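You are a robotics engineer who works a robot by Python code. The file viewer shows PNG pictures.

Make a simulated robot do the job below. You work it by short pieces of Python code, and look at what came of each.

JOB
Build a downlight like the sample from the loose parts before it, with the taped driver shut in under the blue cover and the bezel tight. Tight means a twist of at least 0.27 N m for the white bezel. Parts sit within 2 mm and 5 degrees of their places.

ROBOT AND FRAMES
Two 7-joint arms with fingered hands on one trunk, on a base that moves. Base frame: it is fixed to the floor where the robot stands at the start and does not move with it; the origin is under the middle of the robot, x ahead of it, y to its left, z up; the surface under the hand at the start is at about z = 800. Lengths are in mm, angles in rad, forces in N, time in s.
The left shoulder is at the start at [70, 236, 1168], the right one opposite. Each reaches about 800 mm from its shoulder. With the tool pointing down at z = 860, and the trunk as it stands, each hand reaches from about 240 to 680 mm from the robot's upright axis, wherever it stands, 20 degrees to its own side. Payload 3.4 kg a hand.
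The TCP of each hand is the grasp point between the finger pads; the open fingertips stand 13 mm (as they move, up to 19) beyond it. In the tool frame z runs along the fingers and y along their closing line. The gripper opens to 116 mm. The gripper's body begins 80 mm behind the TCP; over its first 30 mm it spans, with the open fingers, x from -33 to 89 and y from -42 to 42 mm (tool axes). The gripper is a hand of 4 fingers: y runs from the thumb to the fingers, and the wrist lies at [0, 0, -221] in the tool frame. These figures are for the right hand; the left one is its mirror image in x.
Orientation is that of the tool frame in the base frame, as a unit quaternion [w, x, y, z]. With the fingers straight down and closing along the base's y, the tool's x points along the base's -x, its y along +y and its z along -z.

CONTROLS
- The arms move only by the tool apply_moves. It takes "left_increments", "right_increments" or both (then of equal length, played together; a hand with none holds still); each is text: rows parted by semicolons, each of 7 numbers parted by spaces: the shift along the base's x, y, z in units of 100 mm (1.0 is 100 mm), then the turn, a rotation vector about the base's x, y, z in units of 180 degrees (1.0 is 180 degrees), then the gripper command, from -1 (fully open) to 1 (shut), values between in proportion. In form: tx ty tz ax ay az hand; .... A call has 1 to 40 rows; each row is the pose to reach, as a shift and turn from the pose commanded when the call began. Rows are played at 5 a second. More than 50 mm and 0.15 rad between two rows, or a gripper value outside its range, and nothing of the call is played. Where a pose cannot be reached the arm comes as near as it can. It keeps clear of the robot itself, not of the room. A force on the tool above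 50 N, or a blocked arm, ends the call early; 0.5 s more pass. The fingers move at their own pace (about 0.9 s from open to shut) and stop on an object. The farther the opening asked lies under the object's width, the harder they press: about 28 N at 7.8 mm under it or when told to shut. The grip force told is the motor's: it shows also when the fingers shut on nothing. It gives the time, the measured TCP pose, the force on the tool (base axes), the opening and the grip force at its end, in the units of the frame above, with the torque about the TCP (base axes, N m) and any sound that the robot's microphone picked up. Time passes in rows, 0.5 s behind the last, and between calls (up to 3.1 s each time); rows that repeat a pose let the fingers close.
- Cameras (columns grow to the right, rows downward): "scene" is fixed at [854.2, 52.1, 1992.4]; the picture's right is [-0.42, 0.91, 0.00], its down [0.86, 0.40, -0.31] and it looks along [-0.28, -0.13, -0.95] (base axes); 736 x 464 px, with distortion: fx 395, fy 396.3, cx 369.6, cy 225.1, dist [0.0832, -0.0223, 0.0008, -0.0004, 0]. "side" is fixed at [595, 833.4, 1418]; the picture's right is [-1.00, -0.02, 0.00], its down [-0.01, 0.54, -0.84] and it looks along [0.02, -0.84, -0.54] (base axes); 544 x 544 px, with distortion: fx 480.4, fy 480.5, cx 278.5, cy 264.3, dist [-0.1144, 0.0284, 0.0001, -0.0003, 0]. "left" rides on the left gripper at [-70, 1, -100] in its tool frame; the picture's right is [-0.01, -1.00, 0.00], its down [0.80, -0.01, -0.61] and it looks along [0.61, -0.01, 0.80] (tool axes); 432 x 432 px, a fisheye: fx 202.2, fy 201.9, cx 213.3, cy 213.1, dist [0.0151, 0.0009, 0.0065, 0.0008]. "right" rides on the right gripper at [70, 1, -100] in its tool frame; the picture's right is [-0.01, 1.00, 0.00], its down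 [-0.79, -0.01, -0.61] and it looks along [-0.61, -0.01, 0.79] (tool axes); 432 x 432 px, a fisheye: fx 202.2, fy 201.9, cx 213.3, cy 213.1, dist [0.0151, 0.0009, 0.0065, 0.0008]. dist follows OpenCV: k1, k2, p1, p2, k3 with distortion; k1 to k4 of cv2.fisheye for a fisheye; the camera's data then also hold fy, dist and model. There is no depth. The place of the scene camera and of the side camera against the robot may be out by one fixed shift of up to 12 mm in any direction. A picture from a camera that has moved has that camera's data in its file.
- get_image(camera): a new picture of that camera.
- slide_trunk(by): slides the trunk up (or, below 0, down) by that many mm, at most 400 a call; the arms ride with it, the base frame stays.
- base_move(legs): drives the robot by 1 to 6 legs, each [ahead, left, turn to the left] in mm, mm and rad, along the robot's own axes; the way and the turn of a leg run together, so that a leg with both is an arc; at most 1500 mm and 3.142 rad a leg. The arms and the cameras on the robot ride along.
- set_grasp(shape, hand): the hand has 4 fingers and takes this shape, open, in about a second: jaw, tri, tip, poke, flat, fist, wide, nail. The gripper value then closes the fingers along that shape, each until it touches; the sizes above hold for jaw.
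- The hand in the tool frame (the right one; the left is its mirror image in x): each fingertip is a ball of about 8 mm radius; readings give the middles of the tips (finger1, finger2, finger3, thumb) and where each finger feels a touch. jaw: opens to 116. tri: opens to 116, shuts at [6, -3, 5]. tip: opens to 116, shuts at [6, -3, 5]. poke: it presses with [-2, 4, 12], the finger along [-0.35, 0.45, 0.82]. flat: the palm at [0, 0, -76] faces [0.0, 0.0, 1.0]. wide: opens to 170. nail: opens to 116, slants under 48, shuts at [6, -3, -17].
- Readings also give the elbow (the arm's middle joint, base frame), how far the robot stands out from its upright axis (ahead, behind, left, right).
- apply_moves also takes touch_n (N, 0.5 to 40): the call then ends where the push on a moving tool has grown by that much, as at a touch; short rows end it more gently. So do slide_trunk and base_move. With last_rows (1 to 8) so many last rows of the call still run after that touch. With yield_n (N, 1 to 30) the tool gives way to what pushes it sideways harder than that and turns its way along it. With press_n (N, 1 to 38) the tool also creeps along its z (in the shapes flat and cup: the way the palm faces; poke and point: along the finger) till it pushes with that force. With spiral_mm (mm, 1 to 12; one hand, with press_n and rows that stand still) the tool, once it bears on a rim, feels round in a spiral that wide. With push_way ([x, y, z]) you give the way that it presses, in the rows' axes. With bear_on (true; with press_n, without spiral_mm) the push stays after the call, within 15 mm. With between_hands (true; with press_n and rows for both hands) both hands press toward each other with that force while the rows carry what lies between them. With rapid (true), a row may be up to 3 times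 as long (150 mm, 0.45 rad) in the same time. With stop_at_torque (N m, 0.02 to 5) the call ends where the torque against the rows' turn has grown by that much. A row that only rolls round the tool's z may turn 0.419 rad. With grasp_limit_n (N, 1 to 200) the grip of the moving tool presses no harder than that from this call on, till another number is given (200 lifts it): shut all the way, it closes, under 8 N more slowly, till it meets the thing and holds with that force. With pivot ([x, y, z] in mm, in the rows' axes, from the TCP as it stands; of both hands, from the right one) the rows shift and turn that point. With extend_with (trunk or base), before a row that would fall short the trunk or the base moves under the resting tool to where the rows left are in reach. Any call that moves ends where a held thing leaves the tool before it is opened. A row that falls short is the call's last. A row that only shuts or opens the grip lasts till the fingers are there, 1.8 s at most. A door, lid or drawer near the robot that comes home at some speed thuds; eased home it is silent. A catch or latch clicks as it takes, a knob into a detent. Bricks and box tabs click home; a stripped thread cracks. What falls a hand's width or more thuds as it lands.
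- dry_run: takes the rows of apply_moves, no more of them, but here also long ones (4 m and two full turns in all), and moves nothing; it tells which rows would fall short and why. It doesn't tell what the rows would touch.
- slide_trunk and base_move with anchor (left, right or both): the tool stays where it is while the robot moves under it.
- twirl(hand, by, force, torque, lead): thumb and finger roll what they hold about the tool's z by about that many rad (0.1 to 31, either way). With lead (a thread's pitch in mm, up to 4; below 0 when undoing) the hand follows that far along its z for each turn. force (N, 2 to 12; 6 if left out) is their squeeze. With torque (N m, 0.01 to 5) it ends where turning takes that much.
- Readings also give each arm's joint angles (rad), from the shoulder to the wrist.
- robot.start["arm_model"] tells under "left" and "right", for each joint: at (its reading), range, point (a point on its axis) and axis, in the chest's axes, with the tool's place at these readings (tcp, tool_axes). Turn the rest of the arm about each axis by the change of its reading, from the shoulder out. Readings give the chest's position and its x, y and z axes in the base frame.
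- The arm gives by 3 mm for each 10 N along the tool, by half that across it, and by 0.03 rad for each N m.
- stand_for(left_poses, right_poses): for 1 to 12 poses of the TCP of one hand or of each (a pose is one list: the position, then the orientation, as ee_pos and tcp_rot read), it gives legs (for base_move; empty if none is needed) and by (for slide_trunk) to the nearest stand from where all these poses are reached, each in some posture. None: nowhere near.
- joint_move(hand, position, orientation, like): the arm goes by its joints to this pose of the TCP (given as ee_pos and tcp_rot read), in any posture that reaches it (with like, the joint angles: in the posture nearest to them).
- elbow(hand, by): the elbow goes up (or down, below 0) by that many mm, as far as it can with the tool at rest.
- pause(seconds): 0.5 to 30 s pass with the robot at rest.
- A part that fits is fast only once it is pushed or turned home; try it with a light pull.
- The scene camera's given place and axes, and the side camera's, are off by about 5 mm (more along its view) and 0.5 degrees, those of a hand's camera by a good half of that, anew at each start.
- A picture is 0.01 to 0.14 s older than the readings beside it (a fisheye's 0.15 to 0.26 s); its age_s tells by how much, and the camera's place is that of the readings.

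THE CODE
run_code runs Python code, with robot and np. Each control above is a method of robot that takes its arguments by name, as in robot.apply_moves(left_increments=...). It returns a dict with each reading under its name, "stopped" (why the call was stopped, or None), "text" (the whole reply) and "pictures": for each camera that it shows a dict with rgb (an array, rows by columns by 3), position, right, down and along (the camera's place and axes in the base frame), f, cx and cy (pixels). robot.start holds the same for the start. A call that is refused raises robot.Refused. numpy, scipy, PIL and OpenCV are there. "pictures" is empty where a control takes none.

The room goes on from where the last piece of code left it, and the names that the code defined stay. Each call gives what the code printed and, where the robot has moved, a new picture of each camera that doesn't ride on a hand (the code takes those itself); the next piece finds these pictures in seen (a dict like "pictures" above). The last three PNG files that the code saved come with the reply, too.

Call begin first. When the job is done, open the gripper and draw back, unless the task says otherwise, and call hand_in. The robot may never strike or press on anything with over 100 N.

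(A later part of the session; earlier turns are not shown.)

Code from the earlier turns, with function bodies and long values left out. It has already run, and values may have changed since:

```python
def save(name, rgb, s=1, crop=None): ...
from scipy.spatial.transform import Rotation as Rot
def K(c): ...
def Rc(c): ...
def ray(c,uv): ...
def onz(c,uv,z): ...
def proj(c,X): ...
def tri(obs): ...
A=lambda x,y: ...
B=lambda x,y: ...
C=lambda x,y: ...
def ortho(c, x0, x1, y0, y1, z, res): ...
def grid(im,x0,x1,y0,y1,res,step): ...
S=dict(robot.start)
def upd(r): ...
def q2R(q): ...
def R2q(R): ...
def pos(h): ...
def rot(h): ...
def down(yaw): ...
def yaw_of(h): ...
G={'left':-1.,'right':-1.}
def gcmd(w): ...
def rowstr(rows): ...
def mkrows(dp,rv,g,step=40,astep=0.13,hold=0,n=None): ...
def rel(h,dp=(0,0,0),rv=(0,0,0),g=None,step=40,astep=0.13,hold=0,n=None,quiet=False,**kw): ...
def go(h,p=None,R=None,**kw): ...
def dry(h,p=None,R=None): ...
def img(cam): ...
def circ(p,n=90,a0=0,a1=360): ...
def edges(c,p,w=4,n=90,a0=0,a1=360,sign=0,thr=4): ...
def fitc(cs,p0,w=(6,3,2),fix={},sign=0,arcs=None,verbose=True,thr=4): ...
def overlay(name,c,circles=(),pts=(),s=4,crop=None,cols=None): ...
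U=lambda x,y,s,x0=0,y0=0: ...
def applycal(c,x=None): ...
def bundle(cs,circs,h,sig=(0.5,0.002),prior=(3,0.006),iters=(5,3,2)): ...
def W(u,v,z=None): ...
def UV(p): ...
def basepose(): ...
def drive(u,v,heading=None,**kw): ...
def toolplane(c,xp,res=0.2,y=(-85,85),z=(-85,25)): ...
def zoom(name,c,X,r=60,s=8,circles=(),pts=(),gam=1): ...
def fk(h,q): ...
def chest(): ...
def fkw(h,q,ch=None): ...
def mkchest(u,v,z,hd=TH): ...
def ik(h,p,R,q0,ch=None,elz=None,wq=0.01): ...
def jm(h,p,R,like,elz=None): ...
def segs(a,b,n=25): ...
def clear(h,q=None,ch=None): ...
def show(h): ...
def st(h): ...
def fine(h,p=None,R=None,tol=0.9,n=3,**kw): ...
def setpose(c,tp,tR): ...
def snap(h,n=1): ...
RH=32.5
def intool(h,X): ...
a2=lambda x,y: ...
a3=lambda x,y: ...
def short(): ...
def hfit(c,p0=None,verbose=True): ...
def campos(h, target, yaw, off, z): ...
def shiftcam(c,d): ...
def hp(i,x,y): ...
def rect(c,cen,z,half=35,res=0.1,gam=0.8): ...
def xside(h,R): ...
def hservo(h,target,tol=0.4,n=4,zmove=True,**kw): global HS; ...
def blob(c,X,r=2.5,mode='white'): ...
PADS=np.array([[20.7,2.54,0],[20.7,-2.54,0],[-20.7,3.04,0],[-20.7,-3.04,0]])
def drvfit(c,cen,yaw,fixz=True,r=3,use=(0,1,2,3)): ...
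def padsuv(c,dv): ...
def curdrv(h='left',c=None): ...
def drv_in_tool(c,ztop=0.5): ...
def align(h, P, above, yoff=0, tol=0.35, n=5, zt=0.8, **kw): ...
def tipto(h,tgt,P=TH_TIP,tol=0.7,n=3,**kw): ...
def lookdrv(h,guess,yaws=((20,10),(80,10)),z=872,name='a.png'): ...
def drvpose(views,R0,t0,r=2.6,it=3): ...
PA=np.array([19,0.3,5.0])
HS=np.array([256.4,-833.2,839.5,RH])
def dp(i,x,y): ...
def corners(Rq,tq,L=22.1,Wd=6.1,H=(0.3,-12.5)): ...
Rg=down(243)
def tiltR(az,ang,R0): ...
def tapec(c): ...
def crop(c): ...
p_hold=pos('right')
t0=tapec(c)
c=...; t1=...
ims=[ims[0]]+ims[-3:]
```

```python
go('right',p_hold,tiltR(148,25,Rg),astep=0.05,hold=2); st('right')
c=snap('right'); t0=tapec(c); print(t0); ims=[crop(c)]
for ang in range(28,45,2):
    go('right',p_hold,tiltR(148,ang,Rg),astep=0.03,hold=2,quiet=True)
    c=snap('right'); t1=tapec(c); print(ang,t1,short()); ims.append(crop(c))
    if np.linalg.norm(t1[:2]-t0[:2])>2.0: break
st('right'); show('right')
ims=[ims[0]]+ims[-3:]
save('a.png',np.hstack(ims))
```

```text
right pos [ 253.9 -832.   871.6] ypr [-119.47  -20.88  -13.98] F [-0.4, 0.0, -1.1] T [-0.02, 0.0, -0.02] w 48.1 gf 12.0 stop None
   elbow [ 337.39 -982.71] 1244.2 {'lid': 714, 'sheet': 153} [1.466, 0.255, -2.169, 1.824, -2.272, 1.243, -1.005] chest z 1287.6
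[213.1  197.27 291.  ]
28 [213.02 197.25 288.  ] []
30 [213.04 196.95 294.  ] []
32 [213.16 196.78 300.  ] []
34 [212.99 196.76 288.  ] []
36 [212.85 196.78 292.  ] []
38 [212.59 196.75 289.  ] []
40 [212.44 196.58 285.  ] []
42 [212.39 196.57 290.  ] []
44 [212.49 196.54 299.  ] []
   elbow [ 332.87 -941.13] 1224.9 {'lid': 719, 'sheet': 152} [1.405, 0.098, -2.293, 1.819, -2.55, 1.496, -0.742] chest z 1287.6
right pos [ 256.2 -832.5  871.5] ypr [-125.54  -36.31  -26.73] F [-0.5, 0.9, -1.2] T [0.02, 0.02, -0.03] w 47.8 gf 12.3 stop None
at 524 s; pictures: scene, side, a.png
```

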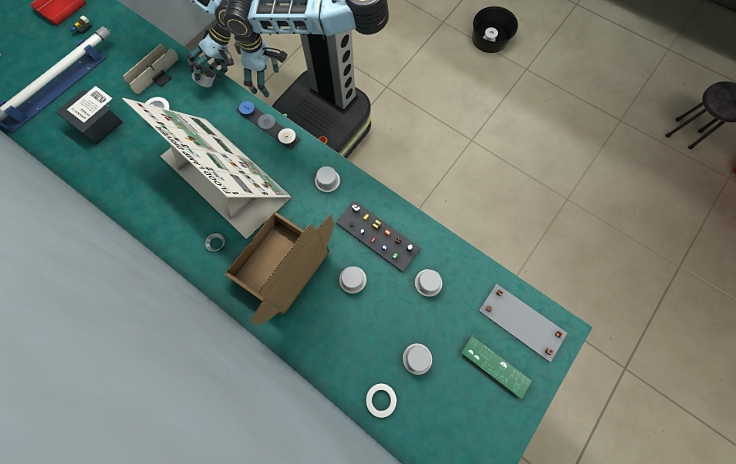

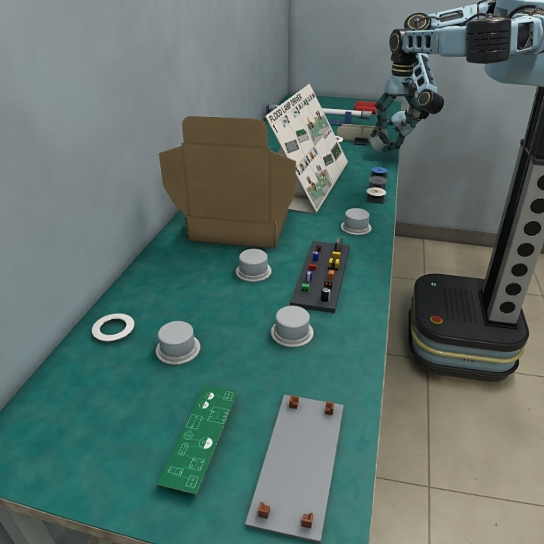

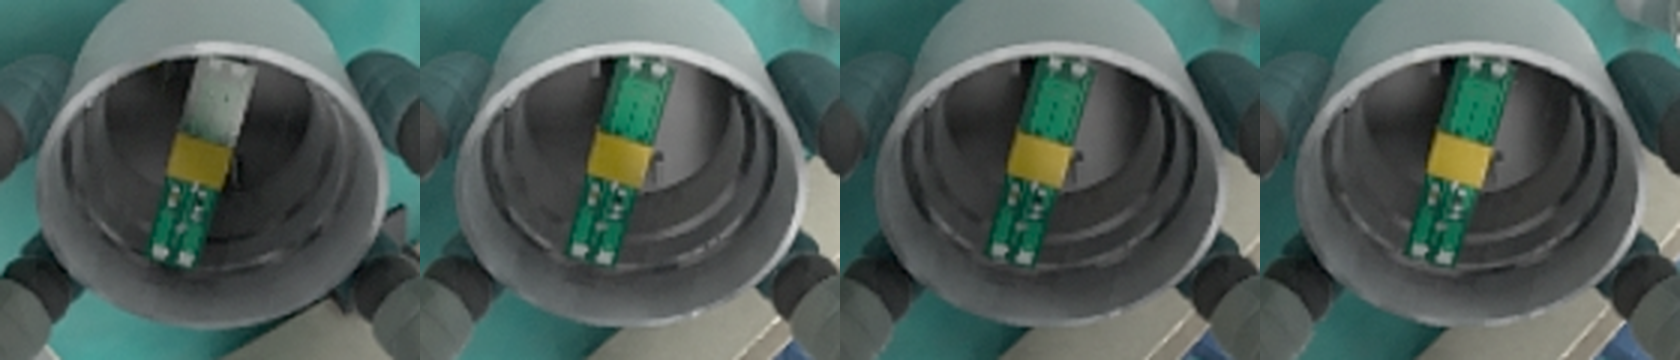

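```python
go('right',p_hold,Rg,astep=0.06,hold=1)
go('right',np.r_[HS[:2],835],Rg,step=8,hold=1)
rel('right',[0,0,-14],step=1,touch_n=2.5)
rel('right',g=gcmd(80),hold=3)
rel('right',[0,0,40],step=8,hold=1)
DV=lookdrv('right',None,yaws=((228,55),(228,5),(170,10),(285,10)),name='tmp.png')
HS[:2]=np.mean([c['hs'][:2] for c in DV],0); print(HS)
ims=[zoom(None,c,[0,0,-15],r=50,s=7,gam=0.7) for c in DV]
save('a.png',np.vstack([np.hstack(ims[:2]),np.hstack(ims[2:])]))
```

```text
right pos [ 252.3 -833.9  873.5] ypr [-117.07    0.2    -0.12] F [-1.0, 0.4, -0.6] T [0.01, -0.02, 0.03] w 47.5 gf 11.8 stop None
right pos [ 256.4 -833.8  836. ] ypr [-117.17   -0.06   -0.1 ] F [0.2, 0.1, -1.3] T [0.01, -0.01, -0.02] w 47.9 gf 12.2 stop None
right pos [ 257.1 -834.   826.5] ypr [-117.17   -0.16   -0.04] F [-0.1, 0.3, -0.6] T [-0.02, -0.01, -0.03] w 47.9 gf 12.0 stop stopped in row 12 (right hand): the force on the tool changed by as much as was asked; the commanded pose now lies on the row's line, as far along as the tool got
right pos [ 255.1 -831.7  826.7] ypr [-117.17   -0.16   -0.04] F [-0.8, -1.1, -0.8] T [0.01, 0.0, 0.01] w 80.6 gf 0.0 stop None
right pos [ 255.9 -832.5  867.6] ypr [-117.17   -0.16   -0.04] F [0.1, 1.0, -0.5] T [0.03, -0.01, 0.02] w 80.6 gf 0.0 stop None
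rim [ 256.54 -831.92  830.34]
rim [ 257.02 -830.4   838.83]
rim [ 256.81 -828.62  839.44]
rim [ 260.12 -830.87  839.18]
None origin 155 38 scale 6
None origin 153 99 scale 6
None origin 149 98 scale 6
None origin 158 93 scale 6
[ 257.62 -830.45  839.5    32.5 ]
None origin 165 48 scale 7
None origin 163 109 scale 7
None origin 159 108 scale 7
None origin 168 103 scale 7
at 544 s; pictures: scene, side, a.png
```

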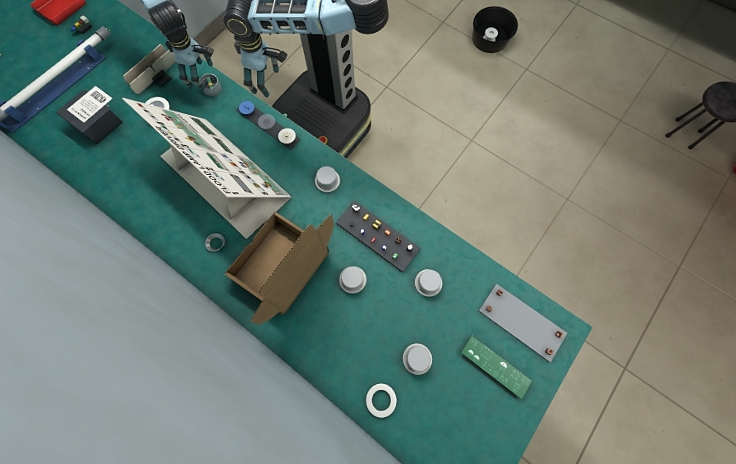

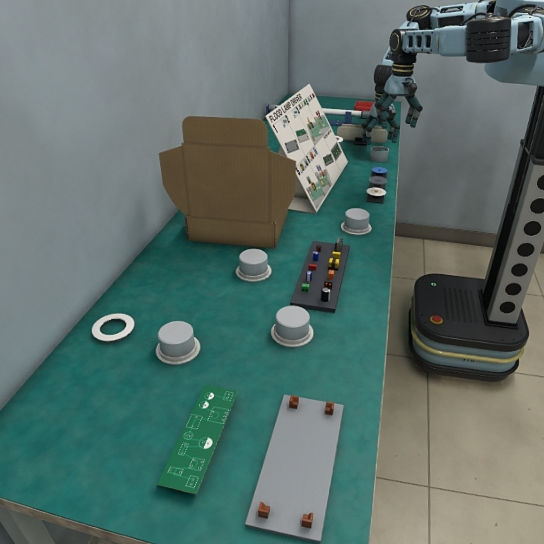

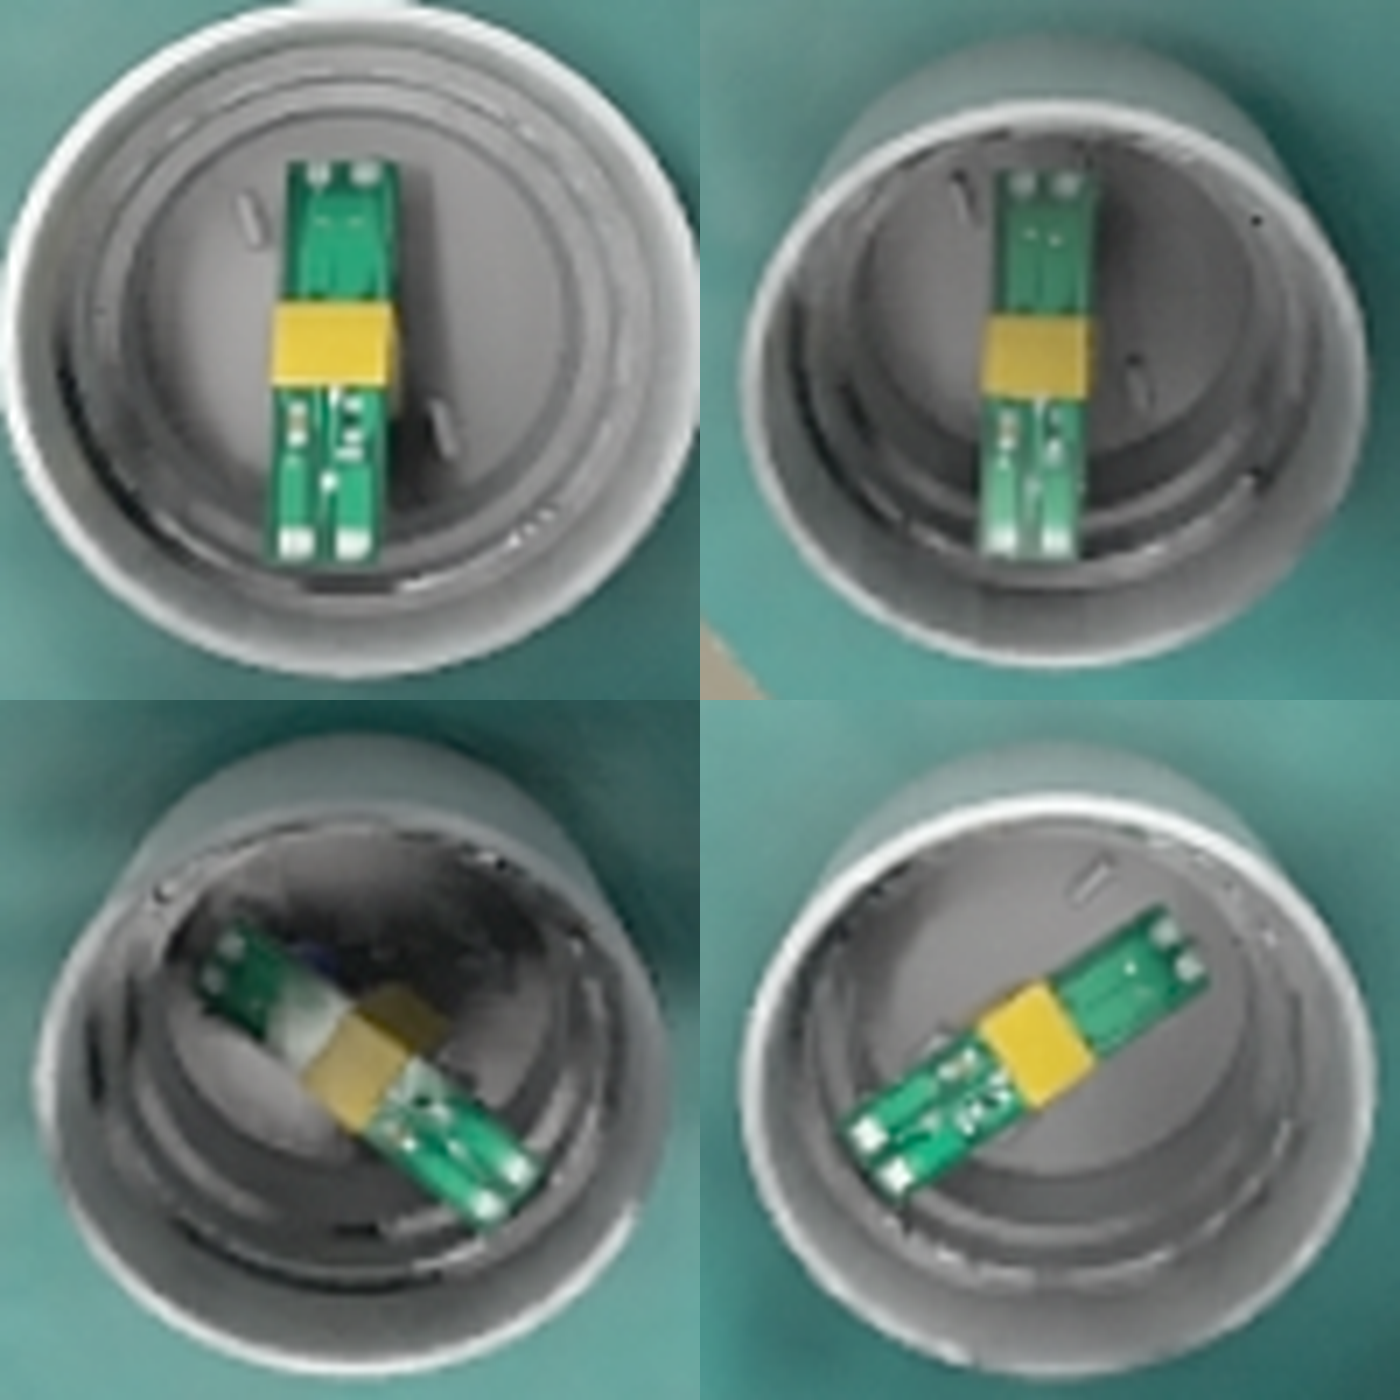

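```python
def hfit(c,p0=None,verbose=True):
    p=np.array(HS if p0 is None else p0,float)
    p=fitc([c],p,w=(7,4),sign=-1,fix={3:RH,2:p[2]},verbose=False)
    return fitc([c],p,w=(3,2,1.5),sign=-1,fix={3:RH},verbose=verbose)
for i,c in enumerate(DV):
    raw=shiftcam(c,-c['hs'][:3]); raw['hs']=hfit(raw); DV[i]=shiftcam(raw,raw['hs'][:3])
HS[:2]=np.mean([c['hs'][:2] for c in DV],0); print(HS)
org=[(165,48),(163,109),(159,108),(168,103)]
Q=[]
for obs in ([dp(0,318,174),dp(1,1022,183),dp(2,215,976),dp(3,1165,934)],[dp(0,365,174),dp(1,1066,184),dp(2,233,944),dp(3,1188,968)],[dp(0,297,540),dp(1,1002,540),dp(2,487,1203),dp(3,868,1133)],[dp(0,354,543),dp(1,1055,540),dp(2,514,1165),dp(3,896,1176)]):
    X,e=tri(obs); Q.append(X); print(X,np.hypot(*X[:2]),e)
Q=np.array(Q); Rq,_=Rot.align_vectors(Q-Q.mean(0),PADS-PADS.mean(0)); tq=Q.mean(0); print(Rq.as_euler('ZYX',degrees=True),tq)
r1,e1=tri([dp(0,251,220),dp(1,965,200),dp(3,1092,882)]); r2,e2=tri([dp(0,443,428),dp(1,1140,388)]); print(r1,e1,r2,e2)
print('slot',np.degrees(np.arctan2(*(r1-r2)[1::-1]))-np.degrees(np.arctan2(7.35,14.7)))
corners(Rq,tq,H=(0.3,-12.5))
```

```text
fit [ 258.68 -829.25  840.15   32.5 ] med px [0.1] [90]
fit [ 257.02 -830.4   838.83   32.5 ] med px [0.11] [88]
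fit [ 256.82 -828.62  839.46   32.5 ] med px [0.11] [75]
fit [ 260.12 -830.87  839.19   32.5 ] med px [0.1] [90]
[ 258.16 -829.79  839.5    32.5 ]
[  9.11  14.91 -25.92] 17.471409878124234 [array([0.3, 0.1]), array([0.3, 0.1]), array([-0.1,  0.2]), array([-0. , -0.3])]
[ 12.75  11.71 -25.2 ] 17.313909878967806 [array([ 0.2, -0.1]), array([0.1, 0. ]), array([0. , 0.2]), array([-0.1, -0.2])]
[-18.35 -11.66 -10.13] 21.745448560468784 [array([-0.3,  0.3]), array([ 0.5, -0.2]), array([-0. ,  0.3]), array([ 0.1, -0.1])]
[-14.05 -15.69  -9.8 ] 21.060171913625645 [array([-0.1,  0. ]), array([ 0.1, -0. ]), array([0.4, 0.3]), array([ 0.4, -0.3])]
[44.85 22.17 -5.99] [ -2.64  -0.18 -17.76]
[  0.34  16.52 -35.29] [array([ 0.4, -0.1]), array([-0.2,  0.2]), array([-0.1, -0.1])] [ -0.28 -16.23 -33.83] [array([0.3, 0. ]), array([-0.3, -0. ])]
slot 62.34580762061273
1 1 0.3 s,t,z [ 19.87   1.73 -26.42] r 19.9
1 1 -12.5 s,t,z [ 14.89   1.96 -38.2 ] r 15.0
1 -1 0.3 s,t,z [ 16.55  -9.95 -25.24] r 19.3
1 -1 -12.5 s,t,z [ 11.56  -9.72 -37.03] r 15.1
-1 1 0.3 s,t,z [-19.03  14.48  -9.73] r 23.9
-1 1 -12.5 s,t,z [-24.01  14.7  -21.52] r 28.2
-1 -1 0.3 s,t,z [-22.35   2.8   -8.56] r 22.5
-1 -1 -12.5 s,t,z [-27.33   3.02 -20.35] r 27.5
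at 544 s; pictures: none, as the robot has not moved
```

```python
SLOT=62.6
es=np.array([np.cos(np.radians(SLOT)),np.sin(np.radians(SLOT)),0]); et=np.array([-es[1],es[0],0])
ax=Rq.apply([1,0,0]); axh=np.r_[ax[:2],0]/np.linalg.norm(ax[:2]); ayh=np.cross([0,0,1],axh)
tgt=-7.5*axh+0.9*ayh
Rg=down(44.85+180)
go('right',HS[:3]+tgt+[0,0,22]-Rg.apply(PA),Rg,step=20,astep=0.14,hold=5,g=gcmd(10.5)); print(S['right_fingertips'])
c,hs=tipto('right',tgt+[0,0,5],P=PA,tol=0.7,n=2)
c,hs=tipto('right',tgt+[0,0,-5],P=PA,tol=0.5,n=4,touch_n=2.5); print(S.get('right_touch'),S['right_fingertips'])
zoom('a.png',c,HS[:3],r=90,s=6,gam=0.7,circles=[hs],pts=Q+hs[:3]);
```

```text
right pos [ 236.3 -848.5  866.1] ypr [-135.23   -0.04   -0.11] F [0.2, 0.8, 0.0] T [-0.01, 0.0, 0.01] w 9.9 gf 0.1 stop None
[[19.1, 14.2, 4.8], [-19.3, 13.5, 4.1], [-17.9, -12.7, 5.1], [18.9, -13.3, 4.8]]
  err [  2.01   0.54 -16.68] rim [ 257.97 -830.14  839.41]
  err [-0.2  -1.1  -0.02] rim [ 258.55 -831.18  839.56]
  err [-0.13 -0.57  0.62] rim [ 257.71 -831.55  839.5 ]
  err [-0.13 -0.57 -9.36] rim [ 257.71 -831.55  839.52]
  err [ 0.15  0.53 -1.64] rim [ 257.99 -830.84  839.66]
  err [ 0.25 -0.43  0.19] rim [ 256.8  -829.42  841.07]
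  err [ 0.71 -0.31  0.33] rim [ 257.15 -832.28  840.13]
  err [0.15 0.61 0.08] rim [ 257.   -831.67  839.57]
[None, None, None, [14.6, -25.0, -0.2]] [[19.1, 14.2, 4.8], [-19.3, 13.5, 4.1], [-17.9, -12.7, 5.1], [18.9, -13.3, 4.8]]
a.png origin 126 66 scale 6
at 552 s; pictures: scene, side, a.png
```

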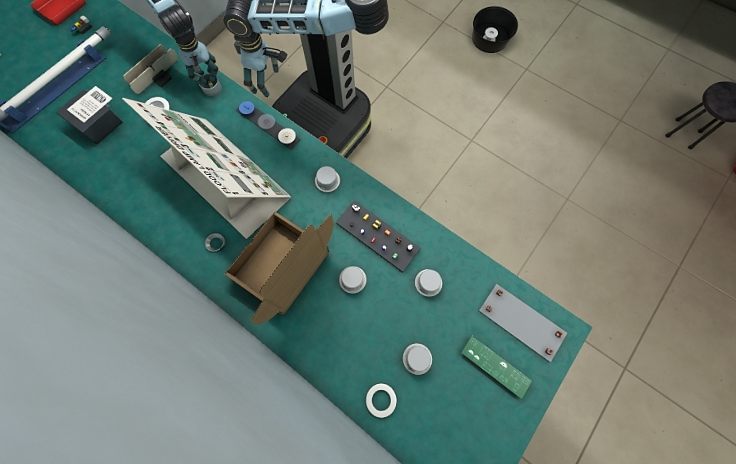

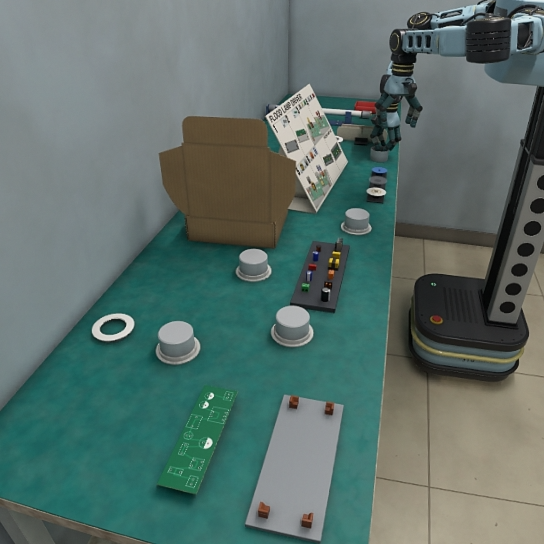

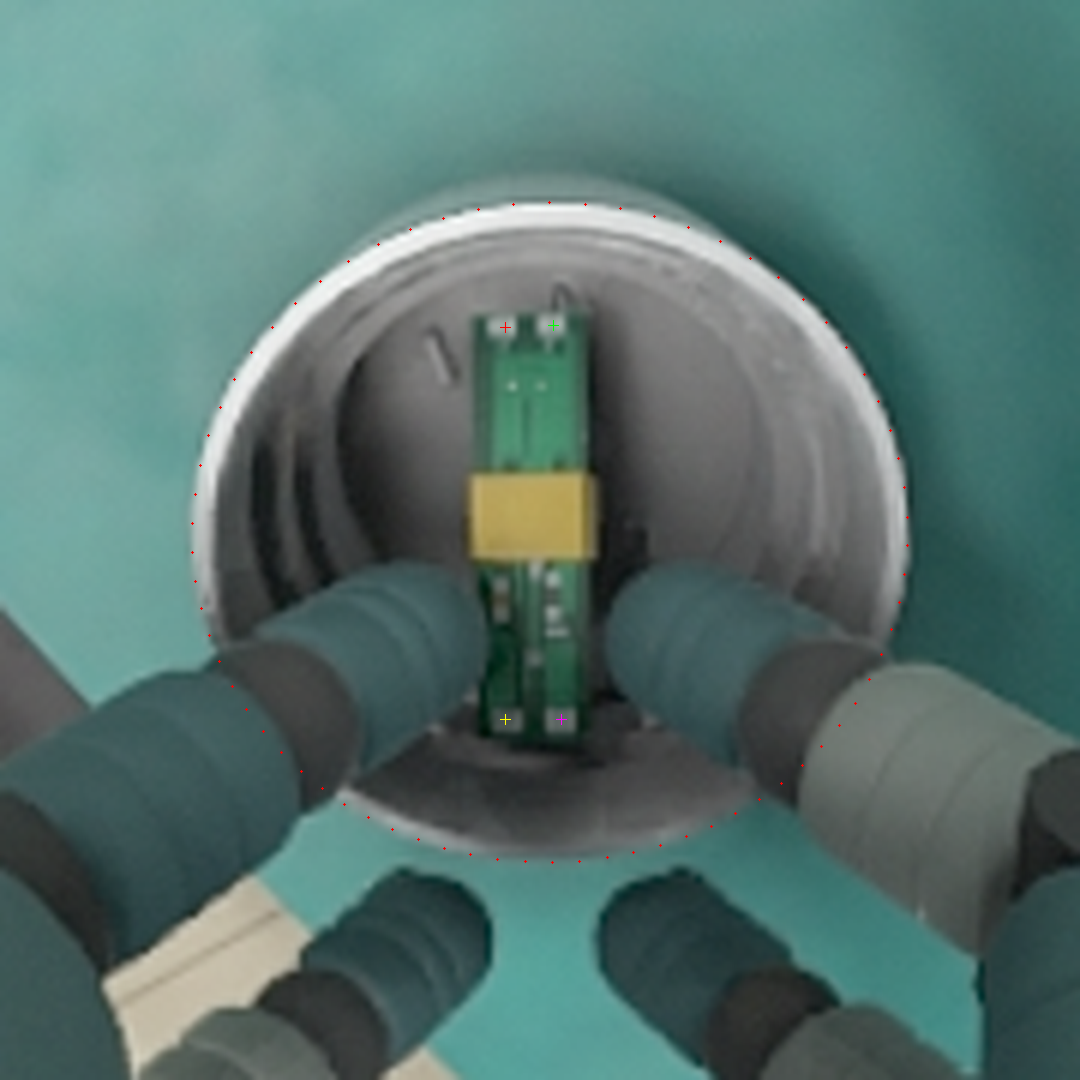

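```python
def state(h='right',name=None,P=PA,r=90,s=6):
    c=snap(h,2); hs=hfit(c,verbose=False); a=pos(h)+rot(h).apply(P)-hs[:3]
    print('  A in housing: along %.1f lat %.1f z %.1f'%(a@axh,a@ayh,a[2]),'touch',S.get(h+'_touch'),'tips',S[h+'_fingertips'],'meanF',S.get(h+'_mean force'))
    if name: zoom(name,c,hs[:3],r=r,s=s,gam=0.7)
    return c,hs
rel('right',ayh*0.4+[0,0,-7],step=0.5,touch_n=3,hold=2)
c,hs=state(name='a.png')
```

```text
right pos [ 240.6 -847.2  835.4] ypr [-135.18   -0.04   -0.11] F [0.7, 0.9, 1.9] T [-0.04, 0.0, 0.0] w 10.2 gf 0.1 stop stopped in row 12 (right hand): the force on the tool changed by as much as was asked; the commanded pose now lies on the row's line, as far along as the tool got
  A in housing: along -6.0 lat -0.3 z -9.3 touch [[16.8, 28.2, -3.4], None, None, [17.6, -28.8, -4.6]] tips [[19.1, 13.4, 4.0], [-19.3, 13.5, 4.1], [-17.9, -12.7, 5.1], [18.9, -13.3, 4.8]] meanF [0.03, -0.21, -0.13]
a.png origin 125 77 scale 6
at 554 s; pictures: scene, side, a.png
```

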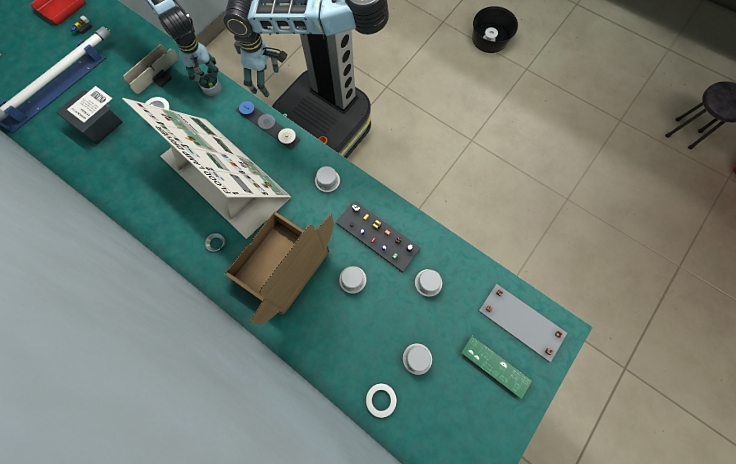

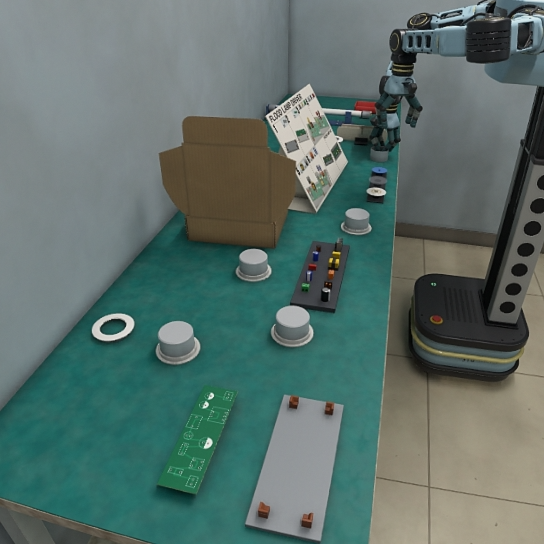

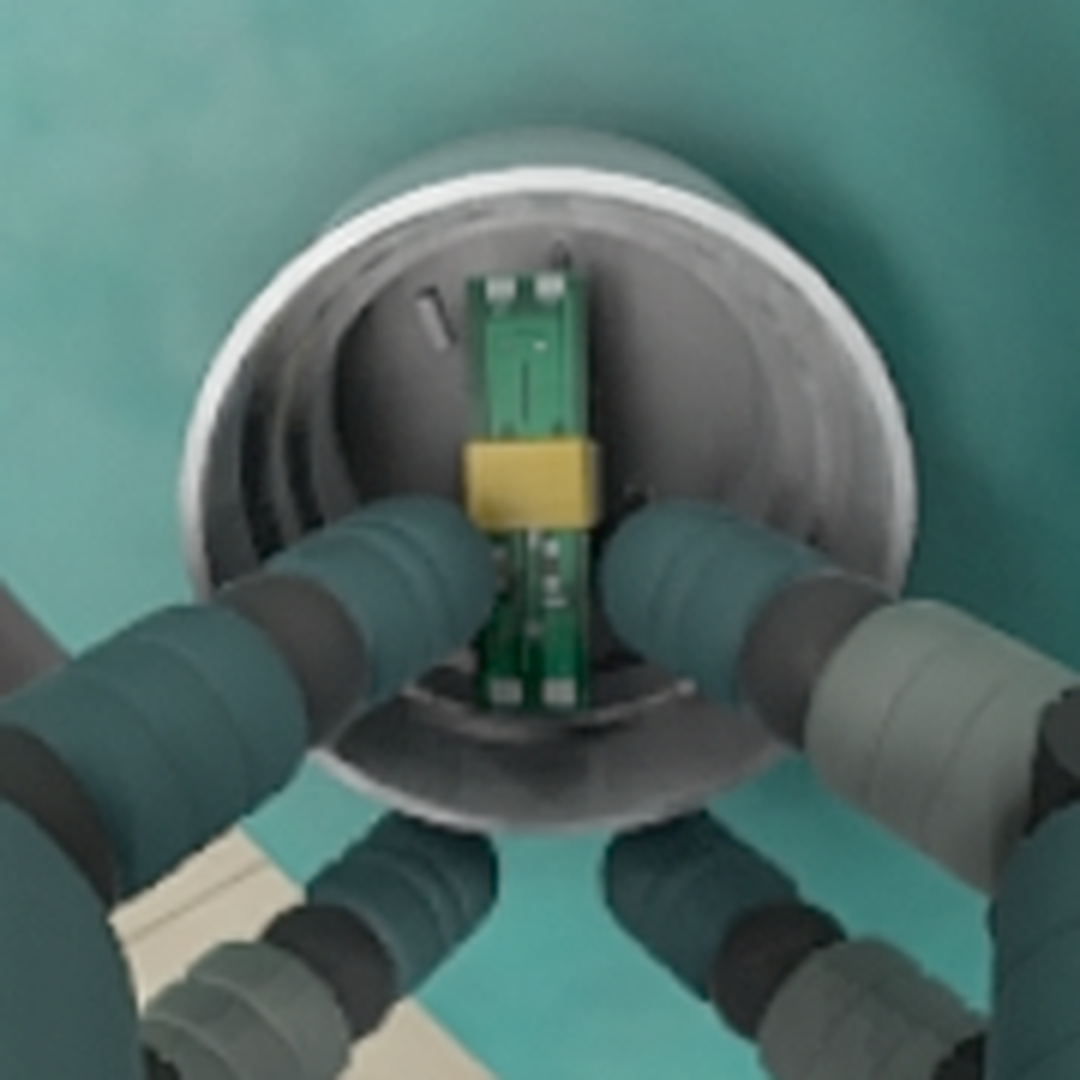

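```python
rel('right',hold=6,press_n=6)
c,hs=state(name='a.png')
rel('right',hold=6,press_n=12)
c,hs=state(name='b.png')
```

```text
right pos [ 240.9 -846.8  835.3] ypr [-135.08   -0.36    0.03] F [-1.1, 0.1, 6.2] T [0.11, -0.11, 0.06] w 11.0 gf 0.1 stop None
  A in housing: along -5.5 lat -0.1 z -9.3 touch [[16.7, 27.8, -4.1], None, None, [18.0, -29.7, -3.8]] tips [[18.7, 12.8, 5.1], [-19.3, 13.5, 4.1], [-17.9, -12.7, 5.1], [19.2, -12.9, 4.0]] meanF [-0.28, 0.45, 4.86]
a.png origin 126 77 scale 6
right pos [ 240.8 -848.1  835.4] ypr [-135.08   -0.38    0.28] F [0.7, 1.3, 11.5] T [0.13, -0.1, 0.01] w 10.6 gf 0.1 stop None
  A in housing: along -5.1 lat -0.2 z -9.6 touch [[17.3, 27.6, -5.0], None, None, [17.8, -28.4, -5.3]] tips [[18.5, 12.3, 3.9], [-19.3, 13.5, 4.1], [-17.9, -12.7, 5.1], [18.3, -13.5, 5.1]] meanF [0.03, 0.24, 10.5]
b.png origin 126 78 scale 6
at 558 s; pictures: scene, side, a.png, b.png
```

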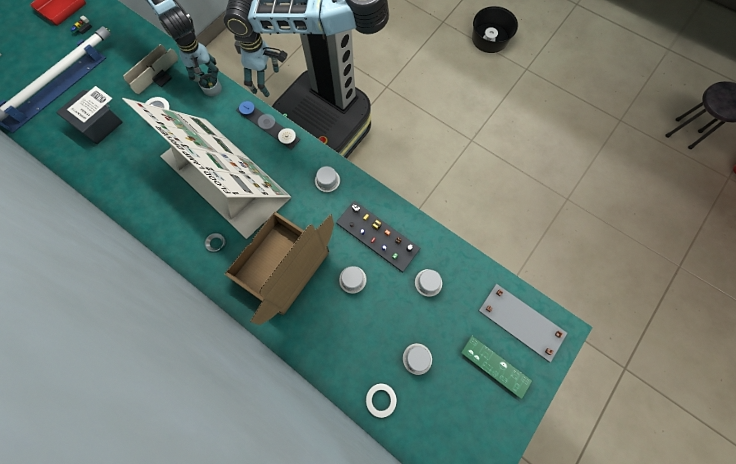

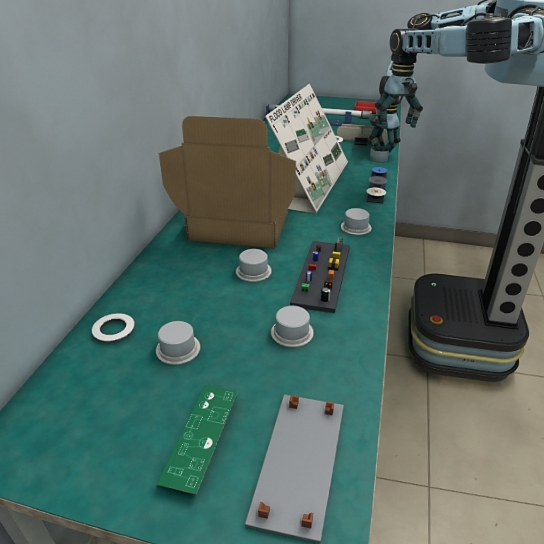

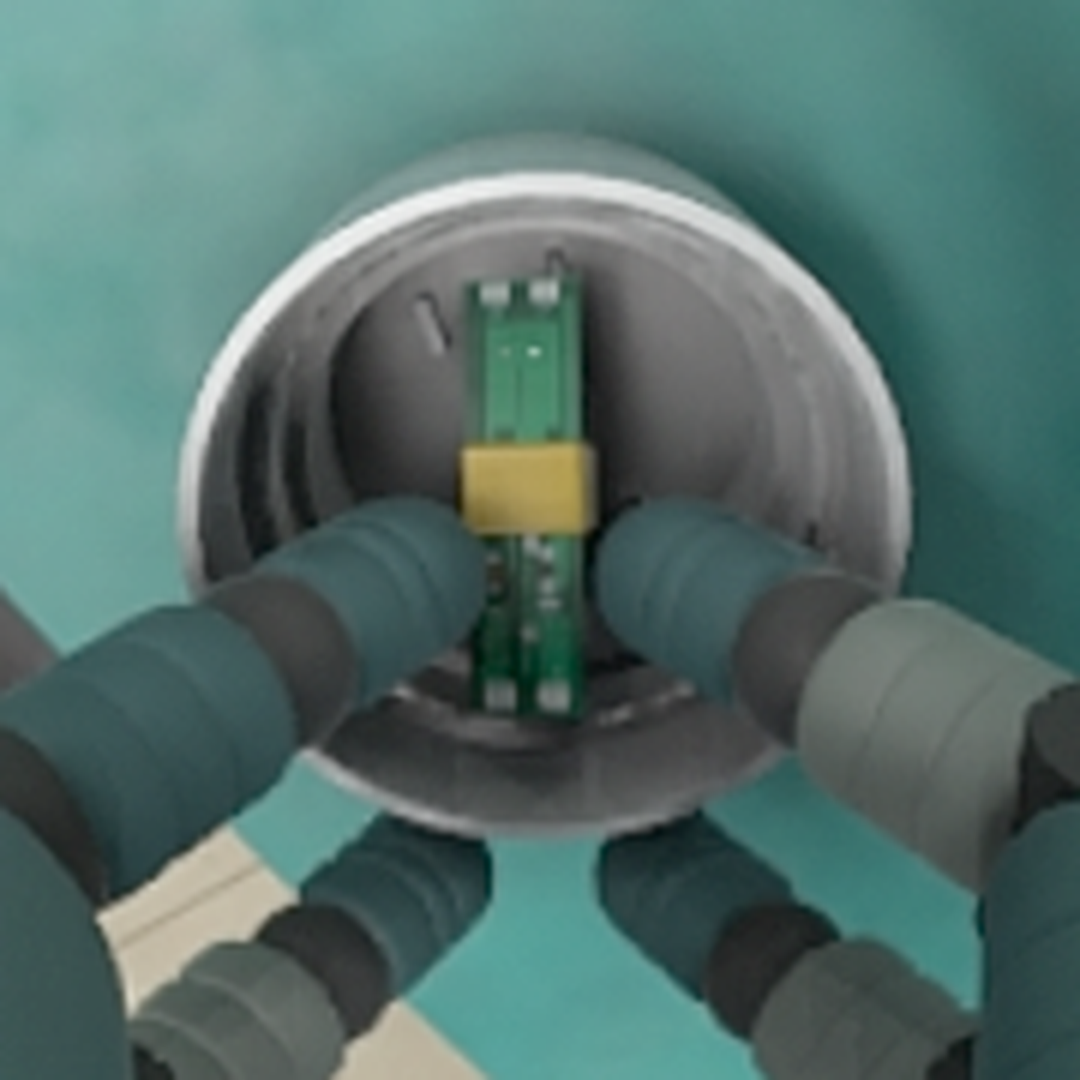

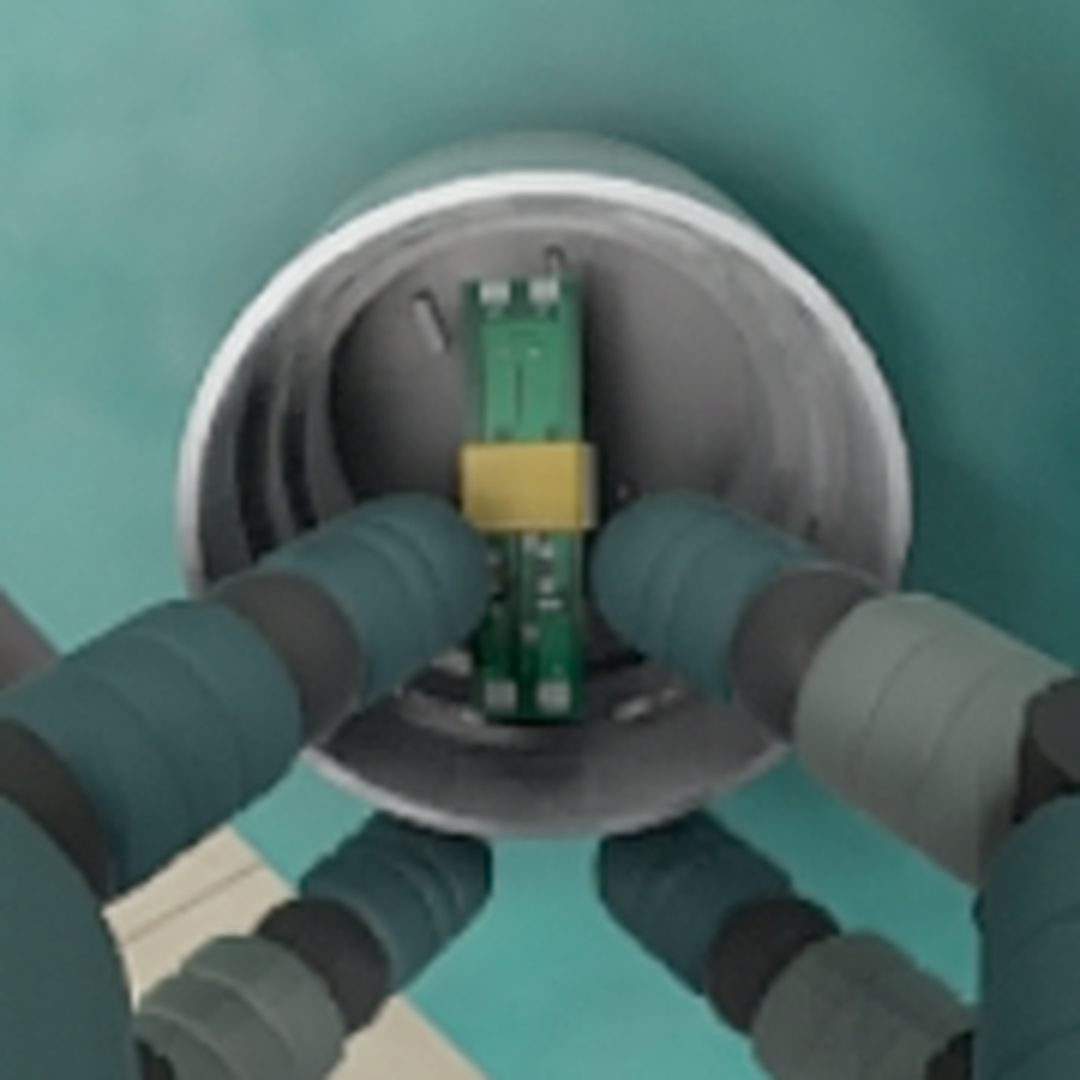

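```python
rel('right',[0,0,35],step=5,hold=1)
rel('right',g=gcmd(84),hold=2,quiet=True)
go('right',np.r_[HS[:2],872],down(135),step=20,astep=0.14,quiet=True)
Rg=down(45)
go('right',np.r_[HS[:2],868],Rg,step=20,astep=0.14,hold=2)
def griphousing(h='right'):
    c,hs=tipto(h,[0,0,-2],P=np.array([0,0.3,0]),tol=1.0,n=1,touch_n=3)
    c,hs=tipto(h,[0,0,-12],P=np.array([0,0.3,0]),tol=0.9,n=2,touch_n=3)
    rel(h,g=gcmd(62),hold=2,quiet=True)
    rel(h,g=1,hold=3,grasp_limit_n=14); print(S.get(h+'_touch'))
griphousing()
rel('right',[0,0,60],step=8,hold=1)
Rh=down(168); p_hold=W(470,-770,890)
go('right',p_hold,Rh,step=10,astep=0.12,hold=1); st('right')
for a in(45,70,90): dry('right',p_hold,tiltR(168,a,Rh))
c=snap('right'); save('a.png',crop(c),2)
```

```text
right pos [ 241.3 -849.   865. ] ypr [-135.18   -0.15   -0.06] F [0.5, -0.1, -0.9] T [0.01, -0.01, -0.01] w 10.9 gf 0.1 stop None
right pos [ 258.4 -828.5  867.4] ypr [45.03  0.32 -0.13] F [0.2, -0.1, 0.0] T [0.03, -0.01, -0.03] w 85.4 gf 0.1 stop None
  err [  1.27   0.23 -30.36] rim [ 259.46 -828.06  839.04]
  err [-0.3  -0.24  0.29] rim [ 259.19 -828.13  838.59]
  err [-0.29 -0.24 -9.71] rim [ 259.19 -828.13  838.59]
  err [-0.88  0.41 -0.57] rim [ 259.21 -828.68  838.83]
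  err [-0.52  0.36  0.8 ] rim [ 259.17 -827.83  840.4 ]
right pos [ 259.9 -828.3  827.5] ypr [45.03  0.32 -0.13] F [0.7, -0.3, 0.1] T [0.0, 0.01, 0.0] w 46.7 gf 13.9 stop None
[[16.0, 27.5, 3.7], [-16.0, 24.9, 4.5], [-16.1, -26.2, 3.5], [15.7, -27.5, 1.0]]
right pos [ 258.  -828.9  887.2] ypr [45.03  0.32 -0.13] F [-0.6, 0.0, -1.1] T [-0.03, 0.01, 0.03] w 46.7 gf 13.7 stop None
right pos [ 300.6 -851.8  889.3] ypr [167.83   0.1    0.13] F [1.3, -0.4, -1.2] T [-0.02, -0.03, -0.01] w 46.7 gf 14.0 stop None
   elbow [  325.27 -1011.59] 1222.2 {'lid': 716, 'sheet': 128} [1.342, 0.391, -1.826, 1.454, -1.751, 1.211, -0.438] chest z 1289.5
every row is in reach
right fingertips at the last pose, as now bent (base frame): [[307.0, -884.0, 901.0], [281.0, -877.0, 874.0], [293.0, -818.0, 874.0], [320.0, -822.0, 901.0]]
right hand would fall short: row 9, 10 (row 9: joint 3, 5 at its end (1 is at the shoulder); short by 1.0 mm and 0.122 rad; another posture of the arm reaches the last pose; with extend_with the robot looks for a place from which the rows are in reach)
right fingertips at the last pose, as now bent (base frame): [[301.0, -883.0, 907.0], [288.0, -878.0, 871.0], [301.0, -819.0, 871.0], [314.0, -821.0, 907.0]]
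right hand would fall short: row 9, 10, 11, 12, 13 (row 9: joint 3, 5 at its end (1 is at the shoulder); short by 1.0 mm and 0.105 rad; another posture of the arm reaches the last pose; with extend_with the robot looks for a place from which the rows are in reach)
right fingertips at the last pose, as now bent (base frame): [[295.0, -881.0, 910.0], [295.0, -880.0, 872.0], [307.0, -821.0, 871.0], [308.0, -820.0, 909.0]]
at 581 s; pictures: scene, side, a.png
```

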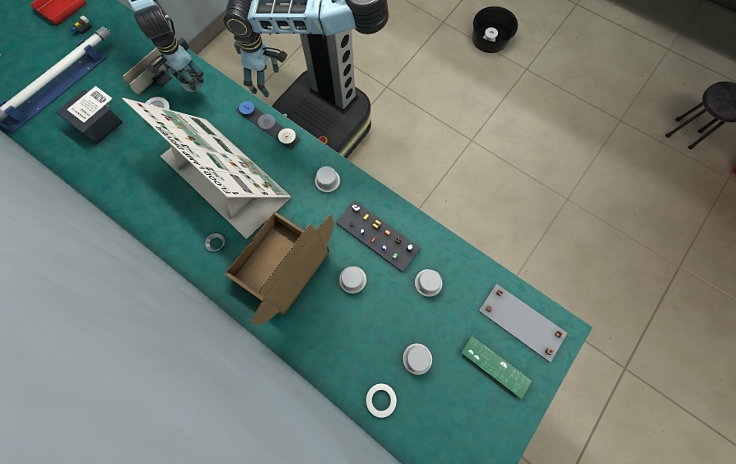

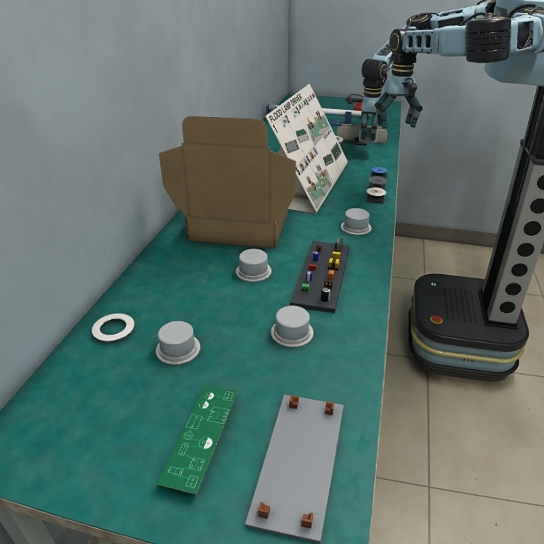

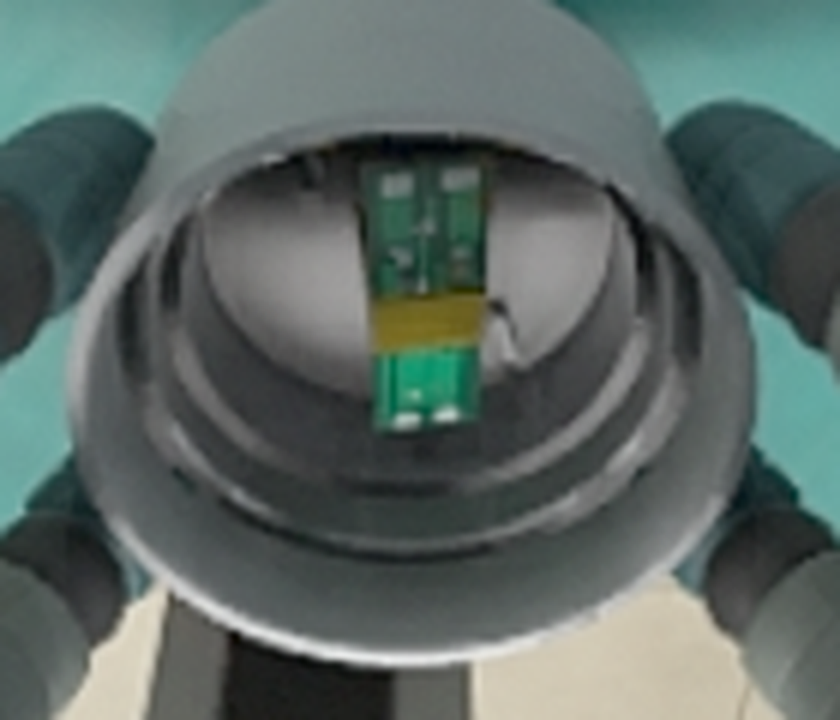

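```python
for az in(168,195,215,235):
    for ez in(1220,1120,1050):
        q=np.array(S['right_joint angles']); out=[]
        for a in(0,30,50,70,90):
            q,e,p=ik('right',p_hold,tiltR(az,a,down(az)),q,elz=ez)
        print(az,ez,q,round(e,1),UV(p[3]).round(),p[3][2].round())
```

```text
168 1220 [ 1.33 -0.19 -2.57  1.59 -2.86  1.86  1.05] 84.6 [ 322. -867.] 1203.0
168 1120 [ 1.33 -0.19 -2.57  1.58 -2.86  1.86  1.05] 84.6 [ 322. -866.] 1202.0
168 1050 [ 1.33 -0.19 -2.57  1.58 -2.86  1.87  1.05] 84.6 [ 321. -866.] 1202.0
195 1220 [ 1.14  0.35 -2.57  1.55 -0.92 -1.49 -2.12] 0.6 [  299. -1014.] 1159.0
195 1120 [ 0.79  0.62 -2.01  1.55 -1.3  -1.16 -2.29] 0.0 [  231. -1073.] 1114.0
195 1050 [ 0.02  0.56 -0.94  1.55 -2.02 -0.58 -2.23] 0.0 [   93. -1061.] 1046.0
215 1220 [ 1.18  0.48 -2.57  1.45 -1.37 -1.25 -1.87] 0.5 [  293. -1046.] 1172.0
215 1120 [ 0.68  0.75 -1.75  1.45 -1.95 -0.81 -1.83] 0.0 [  205. -1101.] 1116.0
215 1050 [-0.24  0.23 -0.22  1.75 -1.57  0.55 -3.  ] 65.6 [  33. -992.] 1023.0
235 1220 [-0.07  0.17 -0.06  1.59 -1.56  1.07 -3.  ] 76.8 [  79. -980.] 1018.0
235 1120 [-0.07  0.17 -0.06  1.59 -1.57  1.07 -3.  ] 76.7 [  79. -979.] 1018.0
235 1050 [-0.07  0.16 -0.06  1.59 -1.57  1.08 -3.  ] 76.7 [  79. -979.] 1018.0
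at 581 s; pictures: none, as the robot has not moved
```

```python
b=UV(basepose())
for cz,du,dv_ in((1289,0,0),(1150,0,0),(1150,-120,0),(1150,-120,120),(1050,-100,0)):
  ch=mkchest(b[0]+du,b[1]+dv_,cz,basepose()[2])
  for az in(150,168):
    for de in(-60,-140):
        q=np.array([1.0,0.6,-1.3,1.5,-1.9,1.4,-0.4]); E=[]
        for a in(0,0,15,30,45,60,75,90):
            q,e,p=ik('right',p_hold,tiltR(az,a,down(az)),q,ch=ch,elz=cz+de-a*0.6,wq=0.003); E.append(e)
        print(cz,du,dv_,az,de,q,round(max(E),1),UV(p[3]).round(),p[3][2].round())
```

```text
1289 0 0 150 -60 [ 1.13 -0.22 -2.57  1.28 -2.86  1.93  1.05] 21.5 [ 294. -862.] 1156.0
1289 0 0 150 -140 [ 1.13 -0.22 -2.57  1.28 -2.86  1.93  1.05] 21.5 [ 294. -862.] 1156.0
1289 0 0 168 -60 [ 1.33 -0.19 -2.57  1.57 -2.86  1.85  1.05] 83.6 [ 317. -868.] 1203.0
1289 0 0 168 -140 [ 1.33 -0.19 -2.57  1.56 -2.86  1.85  1.05] 83.6 [ 317. -868.] 1202.0
1150 0 0 150 -60 [ 1.66 -0.27 -2.57  1.81 -2.54  2.01  1.2 ] 1.4 [ 325. -848.] 1149.0
1150 0 0 150 -140 [ 1.65 -0.27 -2.57  1.8  -2.55  2.01  1.19] 2.3 [ 325. -848.] 1147.0
1150 0 0 168 -60 [ 1.7  -0.13 -2.57  2.01 -2.86  1.96  1.11] 26.9 [ 335. -885.] 1163.0
1150 0 0 168 -140 [ 1.7  -0.13 -2.57  2.01 -2.86  1.96  1.11] 27.0 [ 335. -885.] 1162.0
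1150 -120 0 150 -60 [ 1.53 -0.07 -2.44  1.44 -2.86  1.72  0.88] 0.9 [ 216. -898.] 1118.0
1150 -120 0 150 -140 [ 1.53 -0.07 -2.44  1.44 -2.86  1.72  0.88] 1.7 [ 216. -897.] 1117.0
1150 -120 0 168 -60 [ 1.73 -0.08 -2.57  1.65 -2.86  1.56  1.01] 41.0 [ 217. -897.] 1170.0
1150 -120 0 168 -140 [ 1.73 -0.08 -2.57  1.65 -2.86  1.57  1.01] 41.1 [ 217. -897.] 1169.0
1150 -120 120 150 -60 [ 1.67  0.15 -2.57  1.68 -2.86  1.69  1.  ] 26.7 [ 220. -841.] 1155.0
1150 -120 120 150 -140 [ 1.67  0.15 -2.57  1.67 -2.86  1.7   1.  ] 26.7 [ 220. -840.] 1154.0
1150 -120 120 168 -60 [ 1.81  0.16 -2.57  1.81 -2.86  1.55  0.97] 95.9 [ 216. -843.] 1192.0
1150 -120 120 168 -140 [ 1.81  0.16 -2.57  1.81 -2.86  1.55  0.97] 95.9 [ 217. -843.] 1191.0
1050 -100 0 150 -60 [ 1.73  0.1  -2.25  1.77 -2.86  1.84  0.71] 1.4 [ 239. -940.] 1078.0
1050 -100 0 150 -140 [ 1.73  0.1  -2.24  1.77 -2.86  1.84  0.7 ] 2.1 [ 239. -939.] 1077.0
1050 -100 0 168 -60 [ 2.03 -0.   -2.57  1.97 -2.86  1.58  1.04] 8.7 [ 221. -920.] 1151.0
1050 -100 0 168 -140 [ 2.03 -0.   -2.57  1.96 -2.86  1.58  1.04] 8.9 [ 221. -919.] 1150.0
at 581 s; pictures: none, as the robot has not moved
```

```python
p_hold=W(470,-770,905)
def drypath(h,poses):
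    p0,R0=pos(h),rot(h); rows=[]
    for p,R in poses: rows.append(list((np.array(p)-p0)/100)+list((R*R0.inv()).as_rotvec()/np.pi)+[G[h]])
    r=robot.dry_run(**{h+'_increments':rowstr(rows)}); print(r['text'].split('\n')[0])
for az in(195,205,215,225):
    print(az,end=' '); drypath('right',[(p_hold,down(az))]+[(p_hold,tiltR(az,a,down(az))) for a in range(6,91,6)])
```

```text
195 right hand would fall short: row 9, 10, 11, 12, 13, 14, 15, 16 (row 9: joint 5 at its end (1 is at the shoulder); short by 1.0 mm and 0.122 rad; another posture of the arm reaches the last pose; with extend_with the robot looks for a place from which the rows are in reach)
205 every row is in reach
215 every row is in reach
225 every row is in reach
at 581 s; pictures: scene, side
```

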